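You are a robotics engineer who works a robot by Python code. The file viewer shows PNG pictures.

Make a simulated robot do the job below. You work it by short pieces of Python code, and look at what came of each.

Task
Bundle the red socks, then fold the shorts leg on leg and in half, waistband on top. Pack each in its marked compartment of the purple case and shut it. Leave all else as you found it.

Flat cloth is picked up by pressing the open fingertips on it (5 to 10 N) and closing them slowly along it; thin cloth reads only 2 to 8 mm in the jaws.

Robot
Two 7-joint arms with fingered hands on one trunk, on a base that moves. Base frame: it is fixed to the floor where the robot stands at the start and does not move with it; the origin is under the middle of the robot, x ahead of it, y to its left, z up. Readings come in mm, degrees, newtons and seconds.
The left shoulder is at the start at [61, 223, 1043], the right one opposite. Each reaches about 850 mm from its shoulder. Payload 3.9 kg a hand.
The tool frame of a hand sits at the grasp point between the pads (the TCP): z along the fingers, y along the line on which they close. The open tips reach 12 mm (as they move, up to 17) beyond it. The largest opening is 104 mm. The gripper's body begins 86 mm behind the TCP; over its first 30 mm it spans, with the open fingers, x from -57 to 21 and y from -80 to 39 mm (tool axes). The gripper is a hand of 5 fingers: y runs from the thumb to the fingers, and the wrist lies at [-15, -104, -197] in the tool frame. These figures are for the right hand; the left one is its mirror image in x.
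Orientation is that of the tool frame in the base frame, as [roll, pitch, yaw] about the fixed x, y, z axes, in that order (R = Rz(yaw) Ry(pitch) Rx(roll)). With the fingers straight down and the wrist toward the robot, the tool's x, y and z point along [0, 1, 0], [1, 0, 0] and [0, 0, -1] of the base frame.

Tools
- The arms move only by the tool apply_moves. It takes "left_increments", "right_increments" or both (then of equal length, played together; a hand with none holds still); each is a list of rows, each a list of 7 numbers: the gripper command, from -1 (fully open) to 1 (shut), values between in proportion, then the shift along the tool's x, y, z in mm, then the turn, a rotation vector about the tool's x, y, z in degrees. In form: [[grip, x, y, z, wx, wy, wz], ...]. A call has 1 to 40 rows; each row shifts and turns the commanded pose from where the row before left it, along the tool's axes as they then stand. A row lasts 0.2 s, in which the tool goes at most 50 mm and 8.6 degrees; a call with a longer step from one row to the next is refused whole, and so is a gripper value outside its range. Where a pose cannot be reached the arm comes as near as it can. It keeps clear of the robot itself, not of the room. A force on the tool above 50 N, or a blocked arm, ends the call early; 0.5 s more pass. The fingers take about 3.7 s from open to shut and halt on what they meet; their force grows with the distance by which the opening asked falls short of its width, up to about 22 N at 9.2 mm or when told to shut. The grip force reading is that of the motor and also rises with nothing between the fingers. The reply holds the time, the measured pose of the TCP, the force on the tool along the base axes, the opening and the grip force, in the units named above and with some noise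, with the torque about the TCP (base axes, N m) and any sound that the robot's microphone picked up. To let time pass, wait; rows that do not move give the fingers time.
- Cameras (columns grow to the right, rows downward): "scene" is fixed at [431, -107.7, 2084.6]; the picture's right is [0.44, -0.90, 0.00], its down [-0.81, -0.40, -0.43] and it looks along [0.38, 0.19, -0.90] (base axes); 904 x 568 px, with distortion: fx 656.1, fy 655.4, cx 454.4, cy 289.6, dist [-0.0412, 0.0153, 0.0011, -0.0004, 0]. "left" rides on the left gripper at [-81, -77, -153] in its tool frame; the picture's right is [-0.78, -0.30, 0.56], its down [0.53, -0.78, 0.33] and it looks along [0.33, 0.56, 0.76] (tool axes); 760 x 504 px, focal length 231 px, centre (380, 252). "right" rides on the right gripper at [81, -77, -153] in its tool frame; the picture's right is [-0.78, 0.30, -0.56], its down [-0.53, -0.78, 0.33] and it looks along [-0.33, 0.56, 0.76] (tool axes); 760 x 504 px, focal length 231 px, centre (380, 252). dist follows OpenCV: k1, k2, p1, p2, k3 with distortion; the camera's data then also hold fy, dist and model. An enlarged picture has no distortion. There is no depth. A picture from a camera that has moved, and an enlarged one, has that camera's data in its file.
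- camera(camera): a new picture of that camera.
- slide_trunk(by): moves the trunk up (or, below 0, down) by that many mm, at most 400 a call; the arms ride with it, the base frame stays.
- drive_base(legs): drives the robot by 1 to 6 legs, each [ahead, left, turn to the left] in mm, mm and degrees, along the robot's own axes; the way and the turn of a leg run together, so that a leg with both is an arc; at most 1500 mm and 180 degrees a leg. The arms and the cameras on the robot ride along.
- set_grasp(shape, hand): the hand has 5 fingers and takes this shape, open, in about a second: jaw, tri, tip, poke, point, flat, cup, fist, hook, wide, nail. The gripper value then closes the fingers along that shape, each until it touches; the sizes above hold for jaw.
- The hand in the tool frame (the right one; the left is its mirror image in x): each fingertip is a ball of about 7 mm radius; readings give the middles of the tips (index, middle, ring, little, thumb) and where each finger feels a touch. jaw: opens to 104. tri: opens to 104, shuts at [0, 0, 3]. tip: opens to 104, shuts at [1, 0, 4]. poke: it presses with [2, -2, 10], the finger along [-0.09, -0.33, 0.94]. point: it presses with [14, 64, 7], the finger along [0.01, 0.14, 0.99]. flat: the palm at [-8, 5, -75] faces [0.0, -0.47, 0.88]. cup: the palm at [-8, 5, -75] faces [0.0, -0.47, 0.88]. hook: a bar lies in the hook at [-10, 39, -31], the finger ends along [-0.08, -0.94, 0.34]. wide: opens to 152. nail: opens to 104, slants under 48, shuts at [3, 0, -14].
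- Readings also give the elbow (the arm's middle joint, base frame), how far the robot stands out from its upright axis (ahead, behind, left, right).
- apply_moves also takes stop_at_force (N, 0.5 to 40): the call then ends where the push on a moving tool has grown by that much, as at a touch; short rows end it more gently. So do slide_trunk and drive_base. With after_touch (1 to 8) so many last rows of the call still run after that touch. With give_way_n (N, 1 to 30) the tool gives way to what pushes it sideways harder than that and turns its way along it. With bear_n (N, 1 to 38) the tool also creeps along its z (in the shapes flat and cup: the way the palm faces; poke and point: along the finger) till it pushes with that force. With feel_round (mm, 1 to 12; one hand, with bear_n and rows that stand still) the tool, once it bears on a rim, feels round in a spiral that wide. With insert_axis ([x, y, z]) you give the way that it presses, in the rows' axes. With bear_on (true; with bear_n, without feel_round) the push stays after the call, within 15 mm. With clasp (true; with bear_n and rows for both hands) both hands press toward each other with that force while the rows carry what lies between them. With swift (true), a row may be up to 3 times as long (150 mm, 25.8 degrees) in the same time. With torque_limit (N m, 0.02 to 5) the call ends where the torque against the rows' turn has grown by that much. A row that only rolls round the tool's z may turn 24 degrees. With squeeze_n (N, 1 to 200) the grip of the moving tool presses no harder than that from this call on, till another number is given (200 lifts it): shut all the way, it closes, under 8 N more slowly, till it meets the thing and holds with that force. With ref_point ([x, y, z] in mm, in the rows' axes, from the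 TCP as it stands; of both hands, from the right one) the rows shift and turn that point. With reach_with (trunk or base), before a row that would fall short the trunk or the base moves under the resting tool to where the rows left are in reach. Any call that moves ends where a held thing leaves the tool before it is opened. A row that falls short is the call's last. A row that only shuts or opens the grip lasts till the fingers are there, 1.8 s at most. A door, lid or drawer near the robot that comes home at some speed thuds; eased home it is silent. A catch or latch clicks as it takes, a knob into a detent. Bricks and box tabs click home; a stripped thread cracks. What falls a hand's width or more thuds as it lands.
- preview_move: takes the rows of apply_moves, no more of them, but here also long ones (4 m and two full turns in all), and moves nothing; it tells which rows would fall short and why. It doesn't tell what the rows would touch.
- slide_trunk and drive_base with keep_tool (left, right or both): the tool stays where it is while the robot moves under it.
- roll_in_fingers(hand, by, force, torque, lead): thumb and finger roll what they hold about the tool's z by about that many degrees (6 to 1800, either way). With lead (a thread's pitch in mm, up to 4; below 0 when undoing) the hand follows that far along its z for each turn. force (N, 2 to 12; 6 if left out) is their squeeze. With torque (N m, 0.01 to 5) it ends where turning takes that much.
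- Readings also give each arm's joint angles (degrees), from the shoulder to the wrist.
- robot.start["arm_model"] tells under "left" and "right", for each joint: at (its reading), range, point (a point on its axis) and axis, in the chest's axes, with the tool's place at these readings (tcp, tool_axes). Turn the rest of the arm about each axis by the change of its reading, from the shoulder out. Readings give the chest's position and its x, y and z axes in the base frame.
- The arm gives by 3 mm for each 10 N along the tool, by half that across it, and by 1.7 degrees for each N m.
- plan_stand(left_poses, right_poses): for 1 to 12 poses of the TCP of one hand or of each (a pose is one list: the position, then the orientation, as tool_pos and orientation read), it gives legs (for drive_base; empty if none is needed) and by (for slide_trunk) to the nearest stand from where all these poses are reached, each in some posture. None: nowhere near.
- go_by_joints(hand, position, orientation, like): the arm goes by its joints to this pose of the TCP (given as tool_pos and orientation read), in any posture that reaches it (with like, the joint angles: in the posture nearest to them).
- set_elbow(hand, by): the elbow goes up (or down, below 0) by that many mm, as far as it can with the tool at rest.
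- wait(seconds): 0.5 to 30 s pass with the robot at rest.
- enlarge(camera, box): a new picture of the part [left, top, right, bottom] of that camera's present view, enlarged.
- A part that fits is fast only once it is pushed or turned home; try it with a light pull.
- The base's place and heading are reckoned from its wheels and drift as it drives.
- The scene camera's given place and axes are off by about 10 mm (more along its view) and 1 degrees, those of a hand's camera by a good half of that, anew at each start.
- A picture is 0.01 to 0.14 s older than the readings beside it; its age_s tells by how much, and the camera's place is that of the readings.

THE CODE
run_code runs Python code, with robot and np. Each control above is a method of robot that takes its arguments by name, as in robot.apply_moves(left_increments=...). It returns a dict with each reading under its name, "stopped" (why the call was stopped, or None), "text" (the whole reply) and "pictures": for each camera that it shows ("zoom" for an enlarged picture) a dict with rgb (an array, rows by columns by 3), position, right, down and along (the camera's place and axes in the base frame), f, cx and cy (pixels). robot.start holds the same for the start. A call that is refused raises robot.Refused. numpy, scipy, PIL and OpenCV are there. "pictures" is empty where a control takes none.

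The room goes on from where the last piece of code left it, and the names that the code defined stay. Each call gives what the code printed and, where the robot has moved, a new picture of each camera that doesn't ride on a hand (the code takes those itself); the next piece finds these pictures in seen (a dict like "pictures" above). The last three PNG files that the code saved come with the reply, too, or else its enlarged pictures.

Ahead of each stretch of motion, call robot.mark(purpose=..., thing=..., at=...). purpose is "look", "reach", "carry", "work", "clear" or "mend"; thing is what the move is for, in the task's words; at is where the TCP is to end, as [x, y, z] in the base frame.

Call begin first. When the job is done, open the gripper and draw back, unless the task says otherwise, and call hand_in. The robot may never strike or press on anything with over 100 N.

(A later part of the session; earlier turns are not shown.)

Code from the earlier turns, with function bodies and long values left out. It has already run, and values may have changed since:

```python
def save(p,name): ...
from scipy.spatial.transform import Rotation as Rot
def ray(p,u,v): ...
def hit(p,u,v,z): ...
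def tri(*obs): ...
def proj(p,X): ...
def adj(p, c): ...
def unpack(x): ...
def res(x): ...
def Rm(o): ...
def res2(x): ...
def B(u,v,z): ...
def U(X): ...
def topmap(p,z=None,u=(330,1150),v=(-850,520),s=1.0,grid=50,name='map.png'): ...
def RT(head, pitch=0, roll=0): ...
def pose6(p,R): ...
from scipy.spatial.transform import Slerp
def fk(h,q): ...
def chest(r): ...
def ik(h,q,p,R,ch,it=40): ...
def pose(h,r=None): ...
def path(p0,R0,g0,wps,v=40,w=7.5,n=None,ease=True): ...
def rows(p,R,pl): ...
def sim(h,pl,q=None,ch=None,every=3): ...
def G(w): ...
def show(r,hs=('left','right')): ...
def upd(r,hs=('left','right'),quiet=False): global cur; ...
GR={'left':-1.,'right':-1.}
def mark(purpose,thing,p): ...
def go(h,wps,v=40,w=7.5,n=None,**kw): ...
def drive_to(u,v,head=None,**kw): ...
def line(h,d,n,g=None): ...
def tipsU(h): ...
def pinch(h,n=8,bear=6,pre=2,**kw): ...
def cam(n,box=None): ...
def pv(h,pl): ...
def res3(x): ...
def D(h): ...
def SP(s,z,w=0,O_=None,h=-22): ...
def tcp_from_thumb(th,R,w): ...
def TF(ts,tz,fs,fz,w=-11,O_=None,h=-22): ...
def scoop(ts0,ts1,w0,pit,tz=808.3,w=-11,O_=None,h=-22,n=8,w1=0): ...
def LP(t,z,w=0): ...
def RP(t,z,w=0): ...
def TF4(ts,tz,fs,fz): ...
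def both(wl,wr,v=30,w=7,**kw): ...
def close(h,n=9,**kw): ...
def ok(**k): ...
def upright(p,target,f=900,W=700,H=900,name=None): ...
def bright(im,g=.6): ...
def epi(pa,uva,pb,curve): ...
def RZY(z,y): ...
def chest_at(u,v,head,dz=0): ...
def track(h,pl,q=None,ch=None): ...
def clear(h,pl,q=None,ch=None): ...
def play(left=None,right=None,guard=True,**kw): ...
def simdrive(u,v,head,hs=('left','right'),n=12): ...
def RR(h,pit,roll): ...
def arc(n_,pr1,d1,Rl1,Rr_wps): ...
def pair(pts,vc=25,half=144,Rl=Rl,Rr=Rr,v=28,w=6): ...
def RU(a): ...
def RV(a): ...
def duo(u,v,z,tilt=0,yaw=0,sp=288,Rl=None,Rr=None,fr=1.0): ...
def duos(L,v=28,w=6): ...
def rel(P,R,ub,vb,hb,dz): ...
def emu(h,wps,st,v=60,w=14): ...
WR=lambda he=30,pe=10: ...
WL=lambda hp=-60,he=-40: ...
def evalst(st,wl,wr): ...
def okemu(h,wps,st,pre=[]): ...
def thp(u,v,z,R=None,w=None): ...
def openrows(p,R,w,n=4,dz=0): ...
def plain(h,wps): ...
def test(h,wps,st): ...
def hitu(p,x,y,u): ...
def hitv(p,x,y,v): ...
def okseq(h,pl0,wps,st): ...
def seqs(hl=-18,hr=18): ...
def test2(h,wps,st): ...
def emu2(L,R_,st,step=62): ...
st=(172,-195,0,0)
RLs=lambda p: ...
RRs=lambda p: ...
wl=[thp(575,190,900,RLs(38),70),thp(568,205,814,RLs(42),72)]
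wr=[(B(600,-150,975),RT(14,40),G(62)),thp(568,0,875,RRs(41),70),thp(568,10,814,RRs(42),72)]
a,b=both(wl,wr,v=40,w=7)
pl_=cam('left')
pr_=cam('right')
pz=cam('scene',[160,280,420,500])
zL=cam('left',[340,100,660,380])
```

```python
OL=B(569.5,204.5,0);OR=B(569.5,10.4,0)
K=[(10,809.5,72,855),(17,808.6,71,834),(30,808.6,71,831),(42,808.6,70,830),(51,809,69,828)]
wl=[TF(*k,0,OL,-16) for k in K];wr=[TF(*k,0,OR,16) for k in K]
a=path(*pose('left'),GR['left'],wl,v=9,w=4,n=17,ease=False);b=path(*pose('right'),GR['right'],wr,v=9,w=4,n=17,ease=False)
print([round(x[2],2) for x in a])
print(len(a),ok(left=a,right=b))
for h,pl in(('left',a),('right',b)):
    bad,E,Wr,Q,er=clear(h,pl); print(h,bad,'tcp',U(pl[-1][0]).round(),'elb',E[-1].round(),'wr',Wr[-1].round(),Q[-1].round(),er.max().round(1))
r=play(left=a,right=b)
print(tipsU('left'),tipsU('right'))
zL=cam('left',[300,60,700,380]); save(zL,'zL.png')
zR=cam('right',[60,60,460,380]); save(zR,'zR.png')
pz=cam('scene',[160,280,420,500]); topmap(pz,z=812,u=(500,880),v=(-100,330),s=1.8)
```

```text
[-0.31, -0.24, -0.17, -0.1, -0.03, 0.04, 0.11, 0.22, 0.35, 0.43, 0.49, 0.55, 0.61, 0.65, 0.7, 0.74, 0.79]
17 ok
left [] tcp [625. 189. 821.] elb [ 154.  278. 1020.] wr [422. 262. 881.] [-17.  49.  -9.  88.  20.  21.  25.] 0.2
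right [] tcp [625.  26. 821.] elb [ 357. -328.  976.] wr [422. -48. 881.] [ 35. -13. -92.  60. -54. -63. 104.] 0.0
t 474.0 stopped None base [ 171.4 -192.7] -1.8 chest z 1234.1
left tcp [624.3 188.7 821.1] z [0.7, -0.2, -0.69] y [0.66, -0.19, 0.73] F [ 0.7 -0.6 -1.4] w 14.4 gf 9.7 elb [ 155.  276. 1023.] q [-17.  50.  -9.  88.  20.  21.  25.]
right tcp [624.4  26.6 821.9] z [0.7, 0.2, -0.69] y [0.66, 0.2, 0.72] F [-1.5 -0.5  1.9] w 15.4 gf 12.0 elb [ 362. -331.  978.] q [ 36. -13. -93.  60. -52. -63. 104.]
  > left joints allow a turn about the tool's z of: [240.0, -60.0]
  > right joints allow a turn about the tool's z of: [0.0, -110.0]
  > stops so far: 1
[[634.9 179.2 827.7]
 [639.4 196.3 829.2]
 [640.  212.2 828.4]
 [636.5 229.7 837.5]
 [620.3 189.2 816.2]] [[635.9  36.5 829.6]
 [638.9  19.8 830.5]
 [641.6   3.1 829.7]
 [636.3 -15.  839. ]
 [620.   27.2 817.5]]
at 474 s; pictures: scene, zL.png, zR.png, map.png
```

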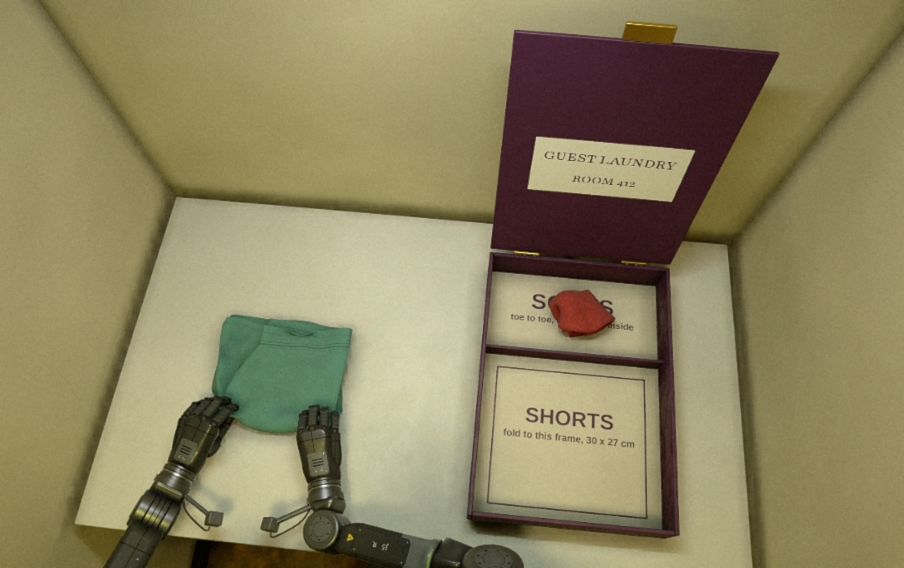

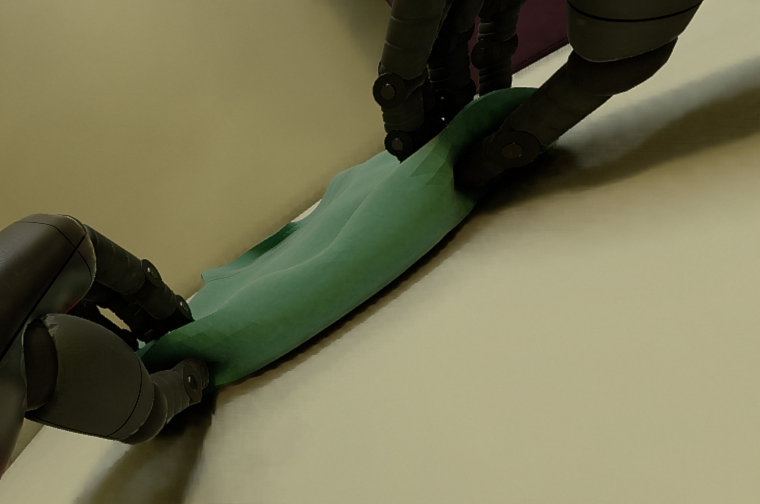

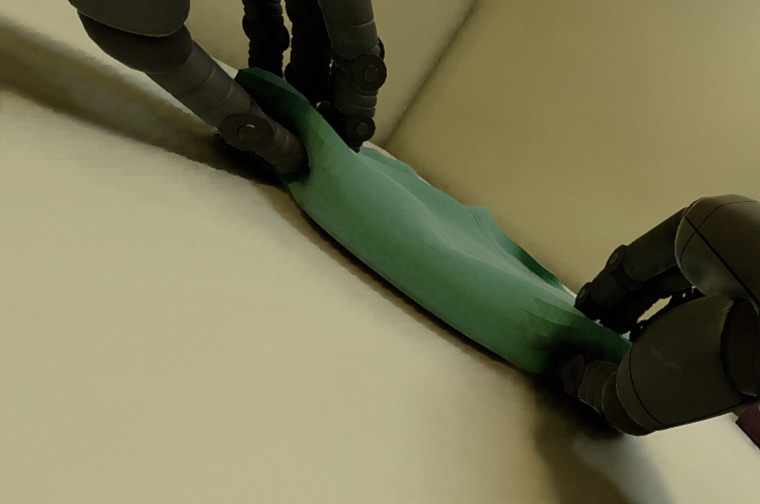

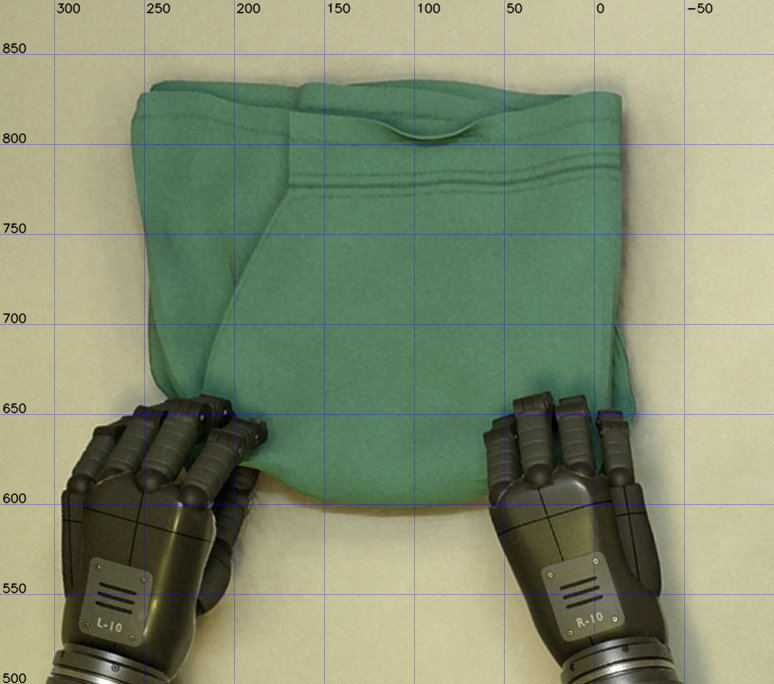

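```python
pL,RL_=pose('left');pR,RR_=pose('right')
a=[(pL,RL_,1.)]*3;b=[(pR,RR_,1.)]*3
vl,vr=U(pL)[1],U(pR)[1]
a+=path(pL,RL_,1.,[(B(632,vl+1,855),RLs(45),1),(B(655,vl+3,915),RLs(42),1)],v=16,w=4,n=8);b+=path(pR,RR_,1.,[(B(632,vr-1,855),RRs(45),1),(B(655,vr-3,915),RRs(42),1)],v=16,w=4,n=8)
mark('carry','shorts',B(556,-393,852))
r=play(left=a,right=b)
pl_=cam('left'); save(pl_,'l.png')
pr_=cam('right'); save(pr_,'r.png')
pz=cam('scene',[160,280,420,500]); save(pz,'z.png')
```

```text
t 477.5 stopped None base [ 171.4 -192.7] -1.8 chest z 1235.0
left tcp [655.9 190.9 915. ] z [0.64, -0.19, -0.74] y [0.71, -0.21, 0.67] F [ 1.  -0.9 -2.9] w 10.2 gf 21.8 elb [ 173.  316. 1080.] q [-17.  62.  -3. 102.  26.   4.  31.]
right tcp [655.3  23.1 914.4] z [0.65, 0.19, -0.74] y [0.71, 0.2, 0.67] F [-0.   0.4 -1.1] w 10.2 gf 21.6 elb [ 405. -350. 1009.] q [ 45. -10. -86.  76. -34. -67.  86.]
  > left joints allow a turn about the tool's z of: [260.0, -100.0]
  > right joints allow a turn about the tool's z of: [10.0, -110.0]
  > stops so far: 1
at 478 s; pictures: scene, l.png, r.png, z.png
```

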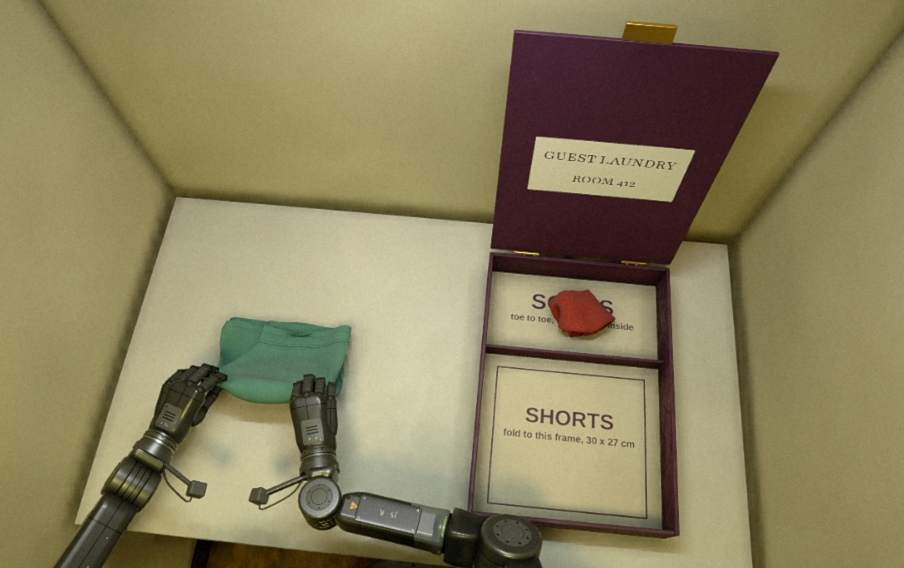

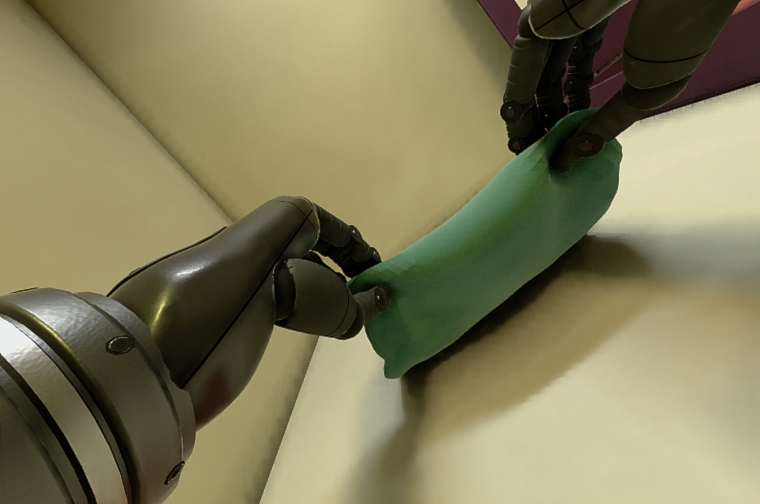

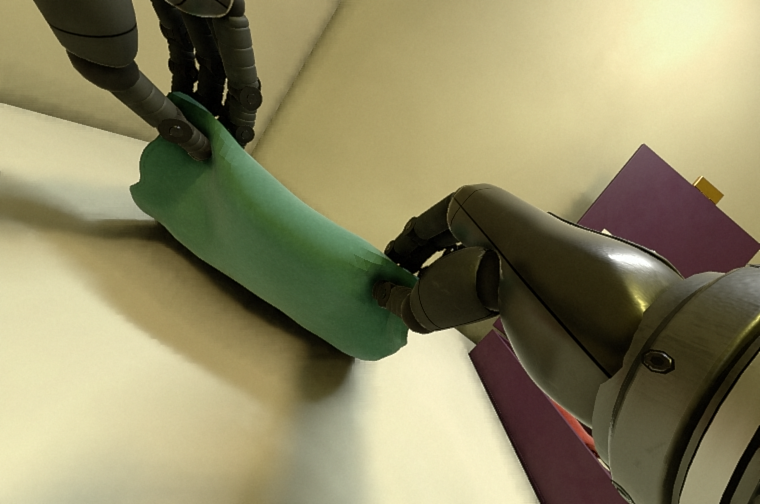

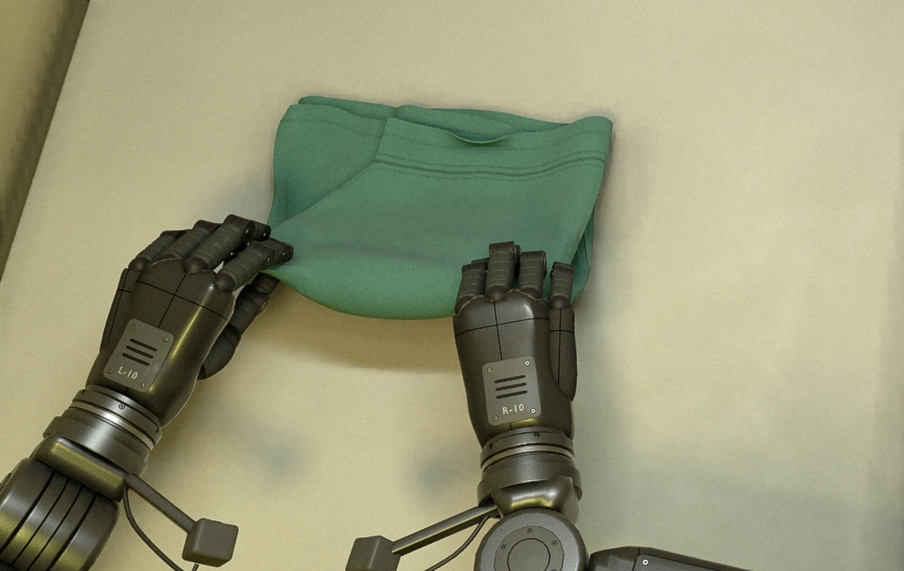

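```python
def pk(L,half=85,hl=16,**kw):
    return both([(B(u,v+half,z),RT(-hl,p),1) for u,v,z,p in L],[(B(u,v-half,z),RT(hl,p),1) for u,v,z,p in L],**kw)
def rep(a,b):
    print(len(a),ok(left=a,right=b))
    for h,pl in(('left',a),('right',b)):
        bad,E,Wr,Q,er=clear(h,pl); print(h,bad,'tcp',U(pl[-1][0]).round(),'elb',E[-1].round(),'v',E[:,1].min().round(),E[:,1].max().round(),'wr',Wr[-1].round(),Q[-1].round(),er.max().round(1))
a,b=pk([(700,107,990,38),(728,100,1065,34),(728,40,1130,32)],v=24,w=5); rep(a,b)
r=play(left=a,right=b)
pl_=cam('left'); save(pl_,'l.png')
pr_=cam('right'); save(pr_,'r.png')
pz=cam('scene',[160,220,480,480]); save(pz,'z.png')
```

```text
13 ok
left [] tcp [ 728.  125. 1130.] elb [ 290.  339. 1175.] v 322.0 351.0 wr [ 546.  193. 1242.] [ 48.  74. -39. 111.  56. -38.  28.] 0.3
right [] tcp [ 728.  -45. 1130.] elb [ 480. -382. 1119.] v -382.0 -337.0 wr [ 546. -113. 1242.] [ 68.  -5. -63.  89.   5. -78.  56.] 0.2
t 481.5 stopped None base [ 171.4 -192.7] -1.8 chest z 1233.6
left tcp [ 729.   124.3 1129.1] z [0.51, -0.14, -0.85] y [0.82, -0.23, 0.53] F [ 0.7 -1.5 -2.6] w 10.2 gf 22.6 elb [ 290.  334. 1171.] q [ 46.  73. -36. 112.  56. -40.  28.]
right tcp [ 729.1  -45.1 1129.7] z [0.5, 0.14, -0.85] y [0.82, 0.24, 0.52] F [-0.4  0.3 -1.2] w 6.7 gf 22.2 elb [ 504. -415. 1215.] q [ 87.   1. -84.  89.  20. -73.  77.]
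  > left joints allow a turn about the tool's z of: [180.0, -150.0]
  > right joints allow a turn about the tool's z of: [70.0, -60.0]
  > stops so far: 1
at 482 s; pictures: scene, l.png, r.png, z.png
```

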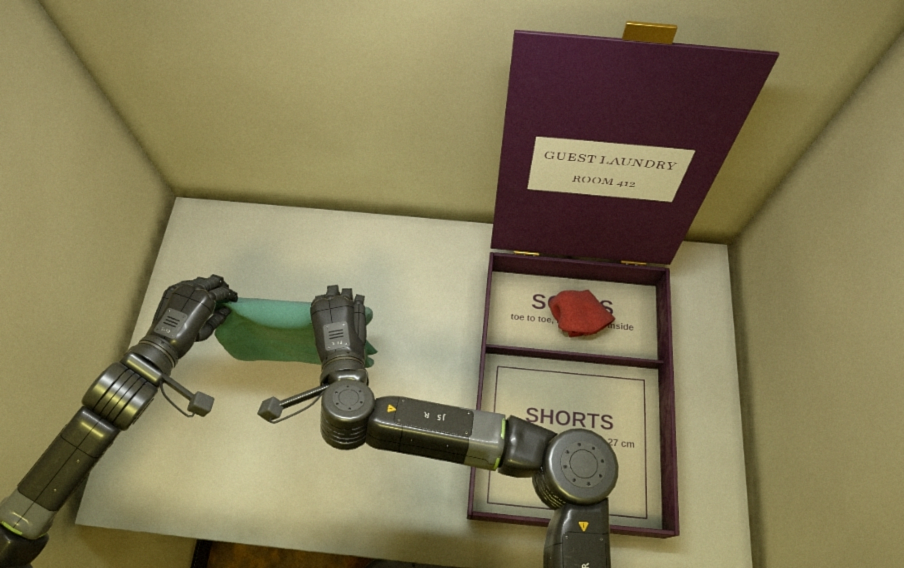

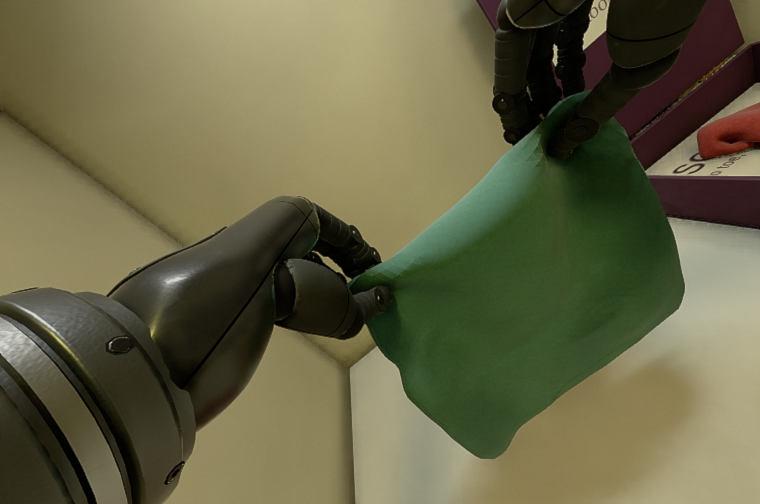

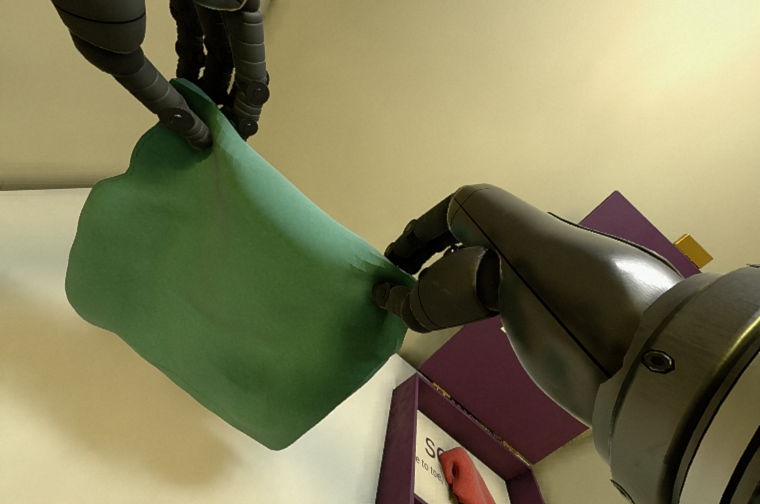

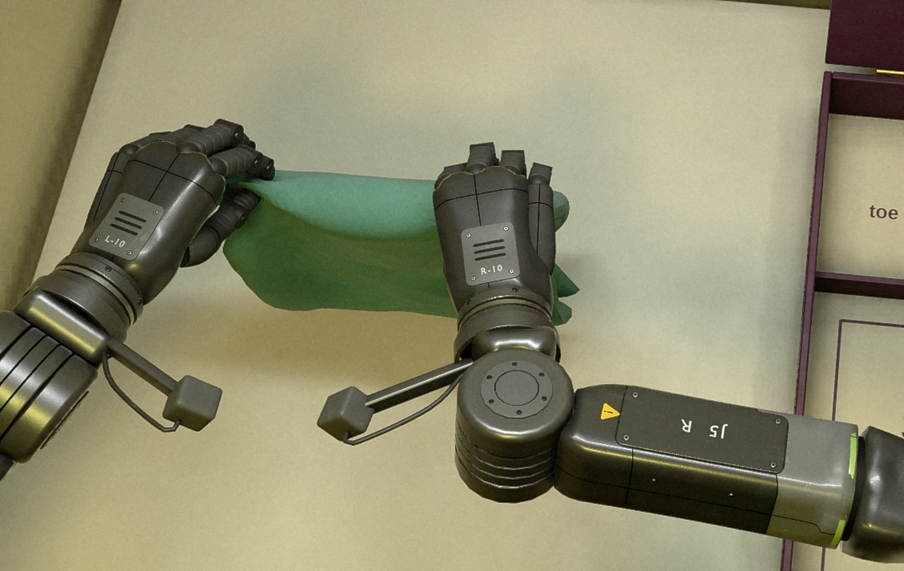

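```python
for nm,a_,b_ in [('low left',(487,457),(74,308)),('low right',(683,298),(278,449)),('notch',(398,367),(127,172))]:
    X,e=tri((pl_,*a_),(pr_,*b_)); print(nm,U(X).round(),e.round(1))
for q in ((280,310),(571,318),(579,291)): print(q,U(hit(pz,*q,905)).round())
# check where the case stands in the told frame
for nm,p,q,z in (('R cam far-left rim corner',pr_,(418,374),886),):
    print(nm,U(hit(p,*q,z)).round())
```

```text
low left [726. 178. 880.] [0.4 0.4]
low right [718. -84. 916.] [1.1 1.1]
notch [ 723.  162. 1071.] [0.5 0.5]
(280, 310) [707. 167. 905.]
(571, 318) [725. -85. 905.]
(579, 291) [750. -88. 905.]
R cam far-left rim corner [ 997. -300.  886.]
at 482 s; pictures: none, as the robot has not moved
```

```python
a,b=pk([(722,-60,1158,31),(722,-300,1162,30),(730,-455,1152,30),(738,-478,1095,32)],v=32,w=5); rep(a,b)
```

```text
20 ok
left [] tcp [ 738. -393. 1095.] elb [ 492.  -42. 1120.] v -42.0 334.0 wr [ 557. -325. 1207.] [ 69.  -8. -69.  80.   2. -75.  63.] 0.0
right [] tcp [ 738. -563. 1095.] elb [ 270. -729. 1220.] v -730.0 -422.0 wr [ 557. -631. 1207.] [ 81.  75. -84. 100.  68. -20.  21.] 0.2
at 484 s; pictures: scene
```

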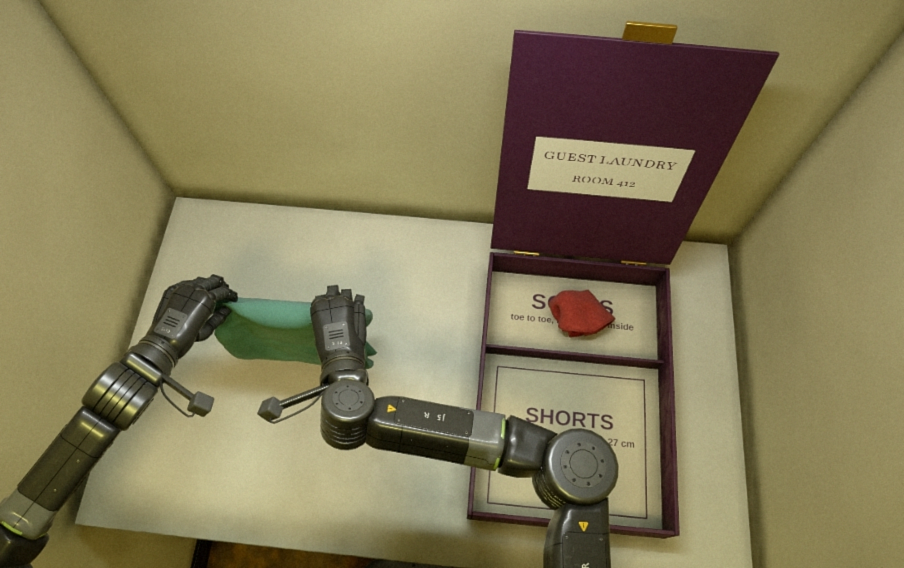

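```python
a,b=pk([(725,-60,1158,31),(730,-300,1162,30),(745,-455,1152,31),(760,-478,1085,34)],v=32,w=5); rep(a,b)
r=play(left=a,right=b)
pl_=cam('left'); save(pl_,'l.png')
pr_=cam('right'); save(pr_,'r.png')
pz=cam('scene',[440,220,740,540]); save(pz,'z.png')
```

```text
20 ok
left [] tcp [ 760. -393. 1085.] elb [ 491.  -43. 1116.] v -43.0 334.0 wr [ 575. -324. 1190.] [ 68.  -8. -69.  75.  -1. -69.  64.] 0.0
right [] tcp [ 760. -563. 1085.] elb [ 287. -724. 1214.] v -725.0 -422.0 wr [ 575. -632. 1190.] [ 79.  72. -84.  95.  67. -16.  21.] 0.2
t 489.1 stopped None base [ 171.4 -192.7] -1.8 chest z 1234.4
left tcp [ 759.5 -392.5 1086.3] z [0.54, -0.15, -0.83] y [0.8, -0.23, 0.56] F [ 0.9 -1.1 -2.7] w 10.2 gf 22.6 elb [ 511.  -25. 1181.] q [ 81.  -4. -85.  77.  11. -69.  79.]
right tcp [ 758.8 -562.3 1083.5] z [0.54, 0.15, -0.83] y [0.8, 0.23, 0.56] F [-0.2  0.2 -0.7] w 6.4 gf 21.9 elb [ 285. -727. 1212.] q [ 78.  72. -83.  97.  61. -17.  26.]
  > left joints allow a turn about the tool's z of: [60.0, -50.0]
  > right joints allow a turn about the tool's z of: [0.0, 0.0]
  > stops so far: 1
at 490 s; pictures: scene, l.png, r.png, z.png
```

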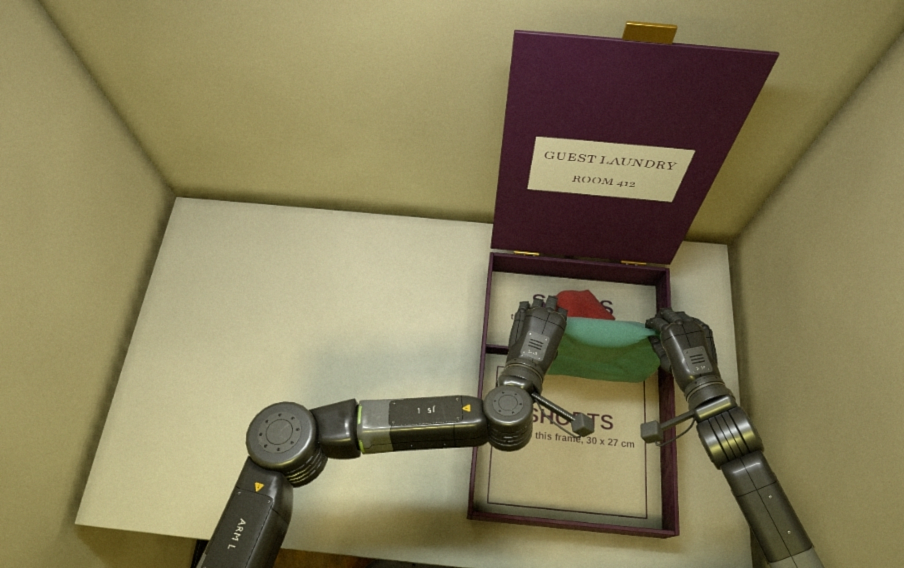

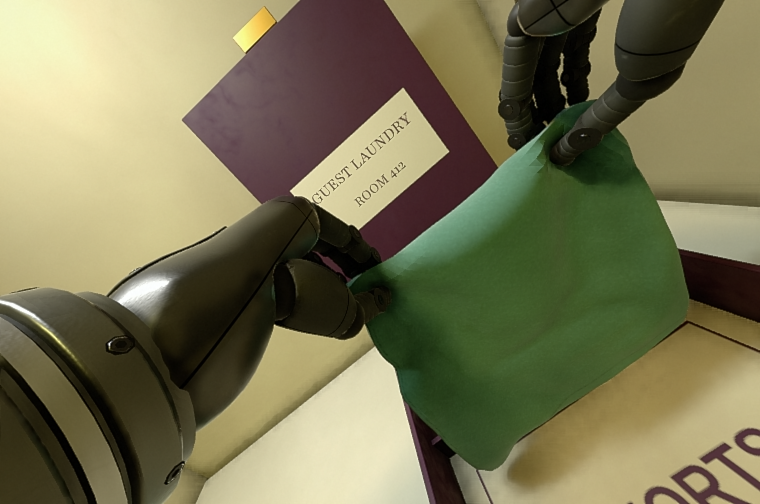

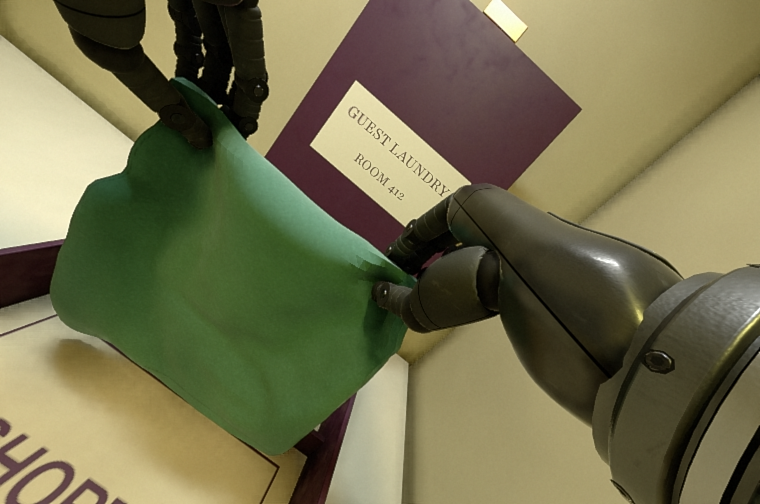

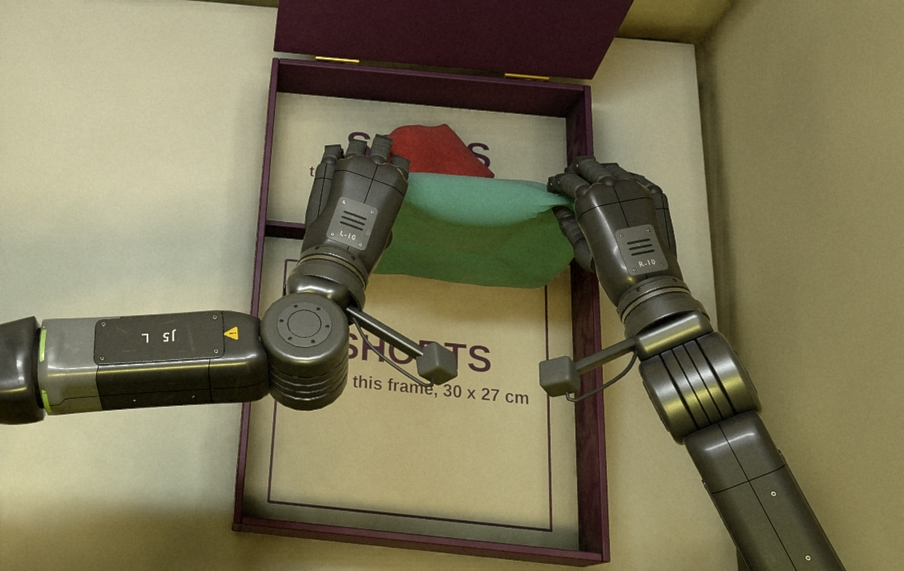

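```python
for nm,a_,b_ in [('low left',(490,469),(68,322)),('low right',(688,315),(272,455))]:
    X,e=tri((pl_,*a_),(pr_,*b_)); print(nm,U(X).round(),e.round(1))
print('frame far right',U(hit(pr_,279,467,807.5)).round(),U(hit(pl_,687,321,807.5)).round())
print('frame left line',U(hit(pl_,492,503,807.5)).round(),U(hit(pr_,0,335,807.5)).round())
lidL=cam('left',[160,0,420,200]); save(lidL,'lidL.png')
lidR=cam('right',[340,0,600,200]); save(lidR,'lidR.png')
lidS=cam('scene',[590,5,710,85]); save(lidS,'lidS.png')
```

```text
low left [ 769. -332.  806.] [0.6 0.6]
low right [ 750. -597.  862.] [1.1 1.1]
frame far right [ 773. -624.  808.] [ 771. -619.  808.]
frame left line [ 743. -316.  808.] [ 732. -318.  808.]
at 490 s; pictures: lidL.png, lidR.png, lidS.png
```

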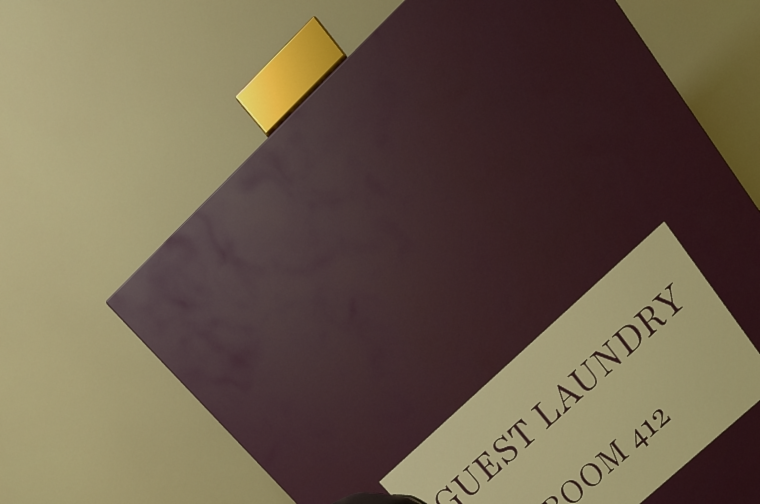

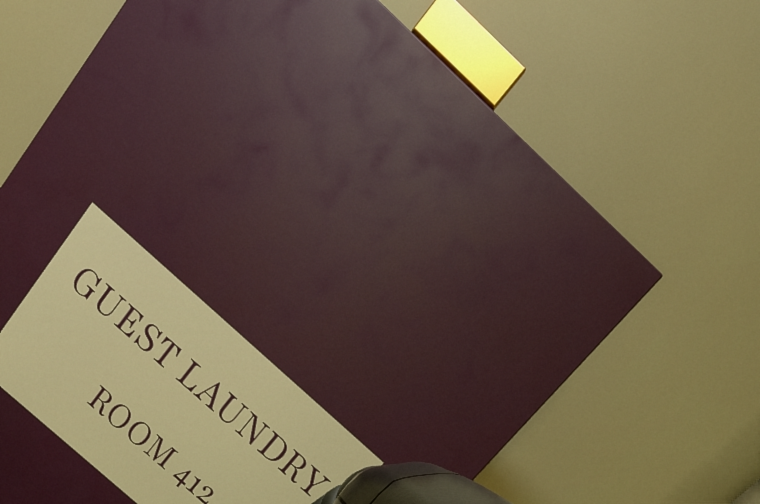

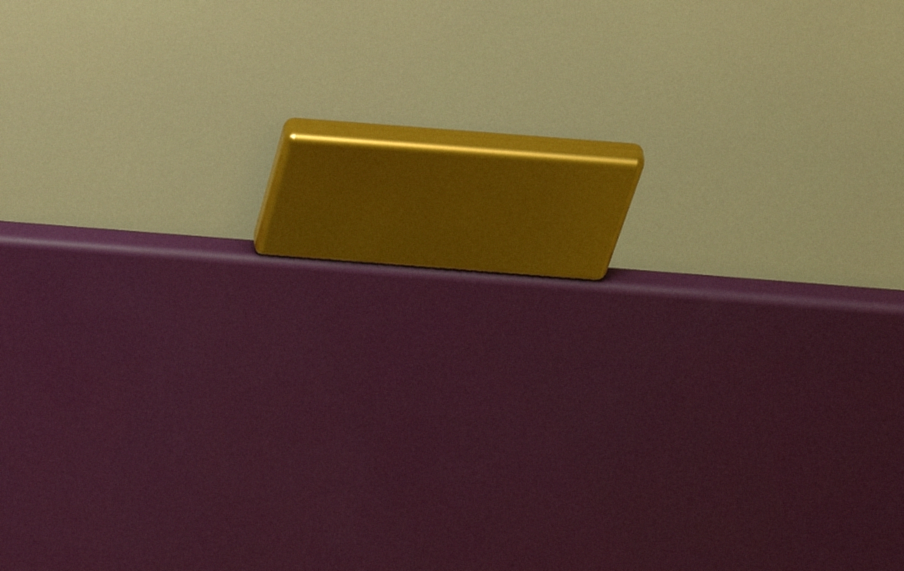

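```python
for nm,obs in [('tab TL',((lidL,236,97),(lidS,292,137))),('tab TR',((lidL,315,17),(lidR,525,70),(lidS,638,161))),('tab BL',((lidL,268,134),(lidR,414,31),(lidS,260,252))),('tab BR',((lidL,346,57),(lidR,494,107),(lidS,602,278)))]:
    X,e=tri(*obs); print(nm,U(X).round(),e.round(1))
def pk2(L,half=85,hl=16,**kw):
    return both([(B(u,v+half,zl),RT(-hl,p),1) for u,v,zl,zr,p in L],[(B(u,v-half,zr),RT(hl,p),1) for u,v,zl,zr,p in L],**kw)
a,b=pk2([(780,-487,1068,1058,38),(778,-489,1048,1036,40),(752,-488,1022,1011,40),(705,-484,1000,994,37),(655,-481,974,972,32)],v=15,w=4); rep(a,b)
r=play(left=a,right=b)
pl_=cam('left'); save(pl_,'l.png')
pr_=cam('right'); save(pr_,'r.png')
pz=cam('scene',[440,260,740,560]); save(pz,'z.png')
```

```text
tab TL [1073. -437. 1437.] [0.7 0.7]
tab TR [1073. -506. 1438.] [0.5 2.7 2.8]
tab BL [1070. -439. 1412.] [0.7 2.8 2.3]
tab BR [1069. -506. 1412.] [0.4 2.5 2. ]
16 ok
left [] tcp [ 655. -396.  974.] elb [ 490.  -26. 1105.] v -41.0 -26.0 wr [ 474. -328. 1086.] [ 67.  -4. -94.  90.  -2. -80.  89.] 0.2
right [] tcp [ 655. -566.  972.] elb [ 199. -739. 1158.] v -739.0 -721.0 wr [ 474. -634. 1084.] [ 12.  78. -31. 110.  27. -12.  47.] 0.2
t 493.8 stopped None base [ 171.4 -192.7] -1.8 chest z 1234.3
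left tcp [ 654.7 -395.4  974. ] z [0.51, -0.15, -0.85] y [0.81, -0.23, 0.53] F [ 0.9 -1.  -2.7] w 10.2 gf 22.0 elb [ 490.  -22. 1105.] q [ 67.  -4. -94.  90.  -2. -81.  88.]
right tcp [ 654.9 -565.   972. ] z [0.51, 0.15, -0.85] y [0.81, 0.23, 0.53] F [-0.3  0.3 -0.7] w 6.4 gf 21.6 elb [ 197. -737. 1157.] q [ 11.  77. -30. 110.  27. -12.  47.]
  > left joints allow a turn about the tool's z of: [90.0, -40.0]
  > right joints allow a turn about the tool's z of: [120.0, 0.0]
  > stops so far: 1
at 494 s; pictures: scene, l.png, r.png, z.png
```

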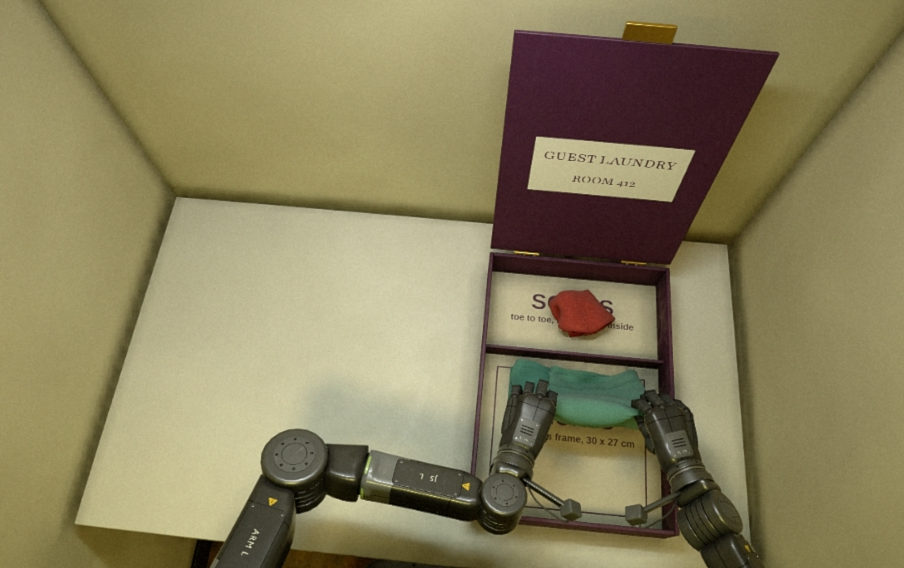

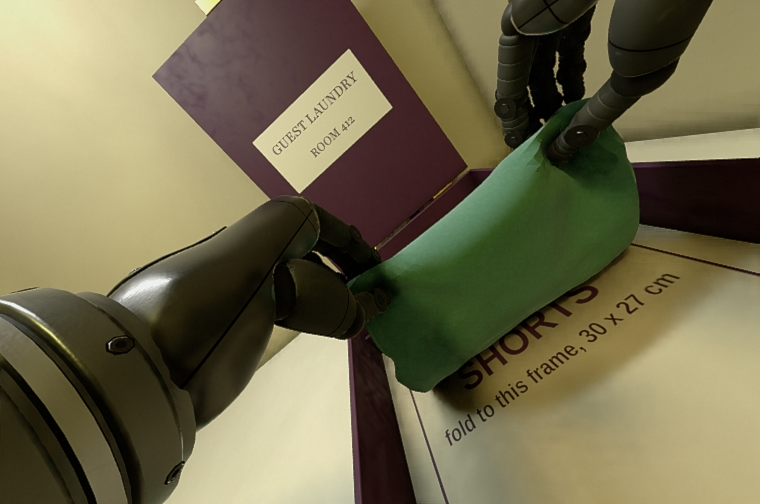

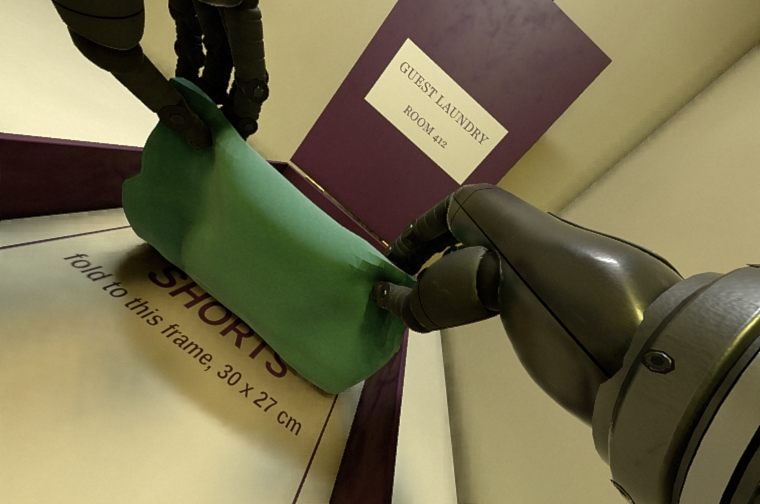

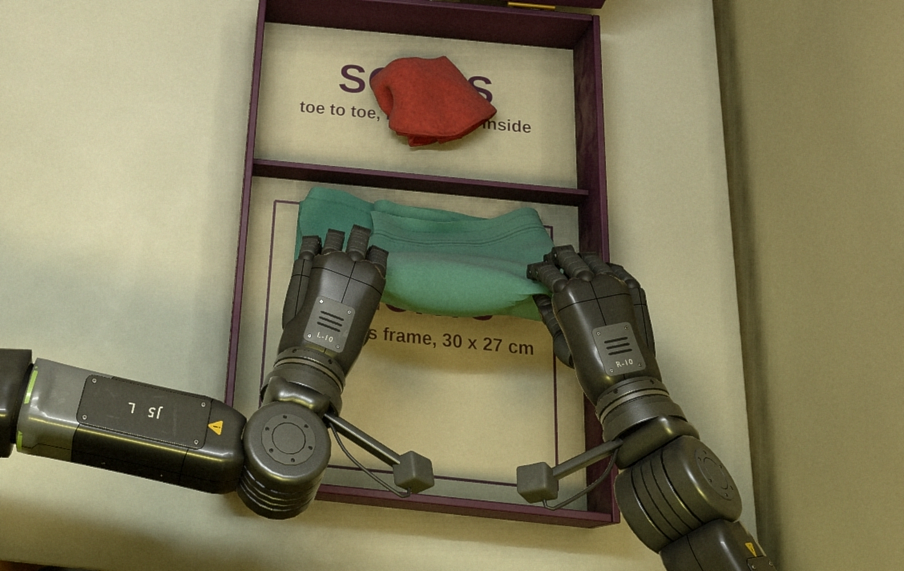

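```python
a,b=pk([(608,-477,938,26),(572,-475,893,18),(553,-475,852,11)],v=15,w=4); rep(a,b)
r=play(left=a,right=b)
pl_=cam('left'); save(pl_,'l.png')
pr_=cam('right'); save(pr_,'r.png')
pz=cam('scene',[440,260,740,560]); topmap(pz,z=815,u=(440,860),v=(-700,-250),s=1.8)
```

```text
13 ok
left [] tcp [ 553. -390.  852.] elb [ 456.  -37. 1050.] v -37.0 -26.0 wr [ 422. -337. 1026.] [ 56.  -6. -96.  89.   8. -84.  88.] 0.3
right ['right wall -744'] tcp [ 553. -560.  852.] elb [ 182. -741. 1159.] v -744.0 -739.0 wr [ 422. -613. 1026.] [  1.  79. -34. 114.  31. -22.  42.] 0.2
Traceback (most recent call last):
  File "code173", line 2, in <module>
    r=play(left=a,right=b)
  File "code81", line 28, in play
    if bad: raise RuntimeError(h+' arm guard: '+str(bad))
            ^^^^^^^^^^^^^^^^^^^^^^^^^^^^^^^^^^^^^^^^^^^^^
RuntimeError: right arm guard: ['right wall -744']
at 494 s; pictures: scene
```

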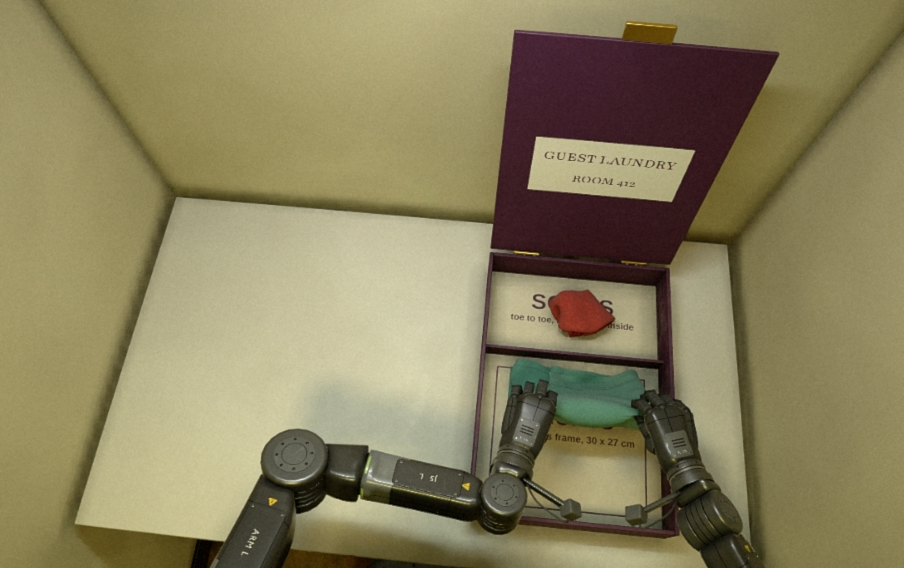

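```python
r=play(left=a,right=b,guard=False)
pl_=cam('left'); save(pl_,'l.png')
pr_=cam('right'); save(pr_,'r.png')
pz=cam('scene',[440,260,740,560]); topmap(pz,z=815,u=(440,860),v=(-700,-250),s=1.8)
```

```text
t 497.7 stopped None base [ 171.4 -192.7] -1.8 chest z 1233.8
left tcp [ 553.1 -390.9  851.9] z [0.18, -0.06, -0.98] y [0.94, -0.27, 0.19] F [ 0.1 -0.7 -0.2] w 9.3 gf 22.1 elb [ 447.  -31. 1036.] q [ 53.  -5. -93.  89.   5. -84.  84.]
right tcp [ 551.9 -561.8  851.7] z [0.18, 0.05, -0.98] y [0.94, 0.27, 0.19] F [0.5 1.  0.4] w 6.4 gf 21.8 elb [ 182. -738. 1162.] q [  0.  79. -34. 115.  31. -22.  41.]
  > left joints allow a turn about the tool's z of: [70.0, -30.0]
  > right joints allow a turn about the tool's z of: [110.0, 0.0]
  > stops so far: 1
at 498 s; pictures: scene, l.png, r.png, map.png
```

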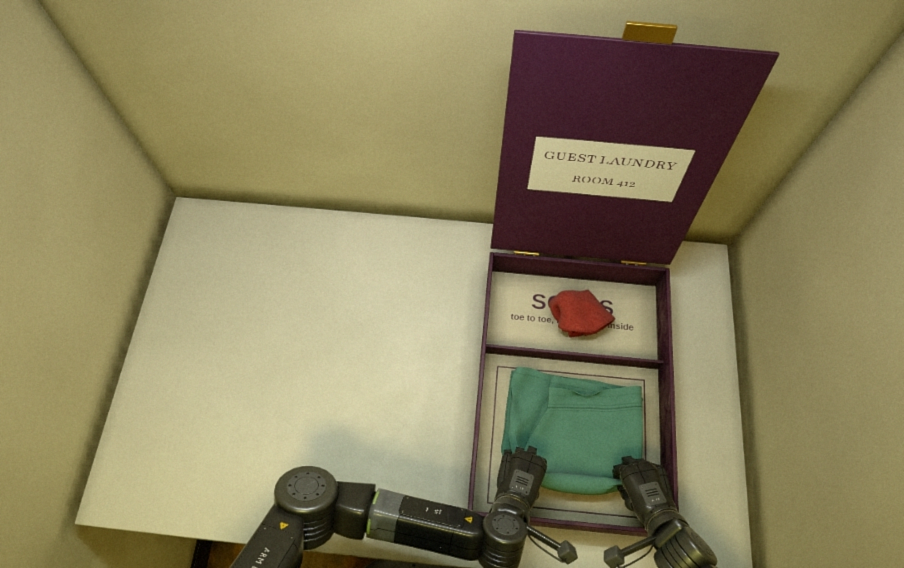

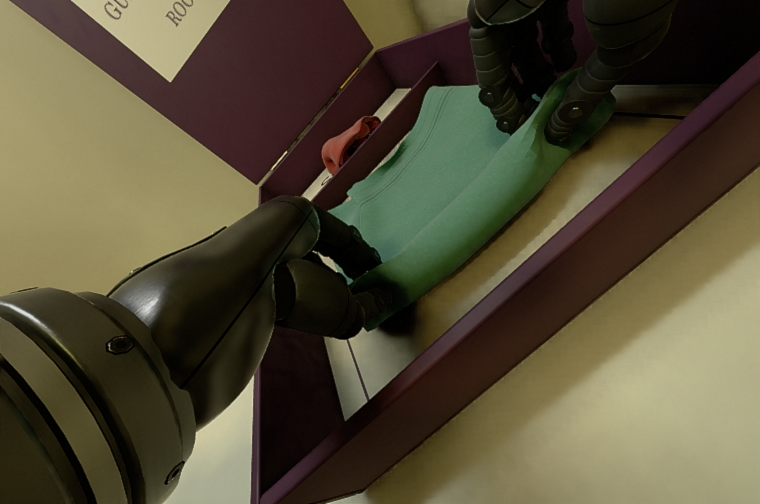

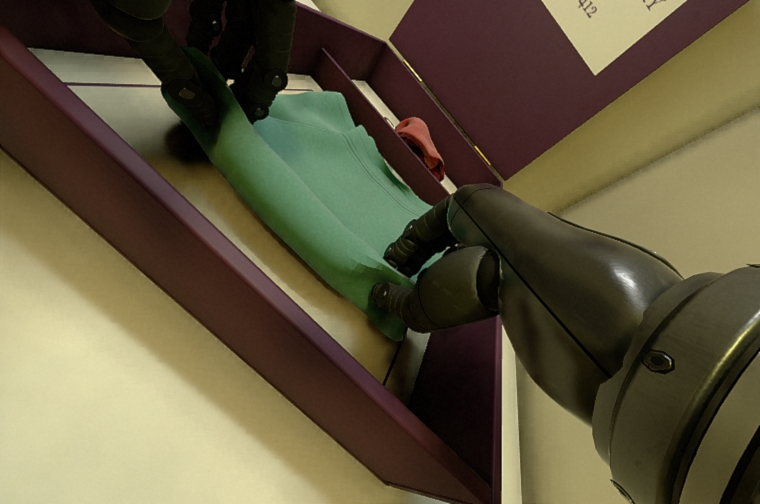

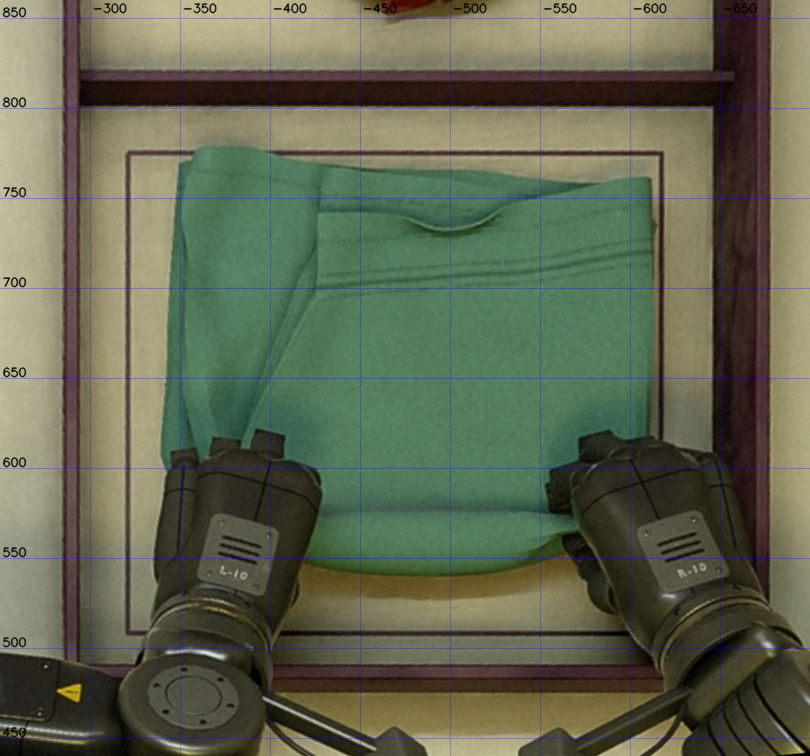

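```python
a,b=both([(B(544,-383,848),RT(-16,8),1)],[(B(549,-554,847),RT(16,8),1)],v=5,w=3)
def rel_rows(last,dv):
    p,R,_=last
    o=[(p+B(6,0,8)*(i+1)/5,R,G(5)+(G(32)-G(5))*(i+1)/5) for i in range(5)]
    return o
a+=rel_rows(a[-1],0);b+=rel_rows(b[-1],0)
a2=path(*a[-1],[(B(547,-383,880),RT(-16,8),G(40)),(B(550,-375,930),RT(-16,12),G(46)),(B(600,-300,1010),RT(-18,25),G(50))],n=11)
b2=path(*b[-1],[(B(552,-554,880),RT(16,8),G(40)),(B(555,-554,930),RT(16,12),G(46)),(B(600,-560,1010),RT(14,28),G(50))],n=11)
a+=a2;b+=b2; rep(a,b)
```

```text
21 ok
left [] tcp [ 600. -300. 1010.] elb [ 487.   64. 1098.] v -34.0 64.0 wr [ 435. -231. 1145.] [ 65.  12. -85. 117.   6. -91.  79.] 0.2
right ['right wall -749'] tcp [ 600. -560. 1010.] elb [ 175. -749. 1249.] v -749.0 -739.0 wr [ 424. -619. 1135.] [ 17.  94. -40. 124.   6. -16.  81.] 0.2
at 498 s; pictures: scene
```

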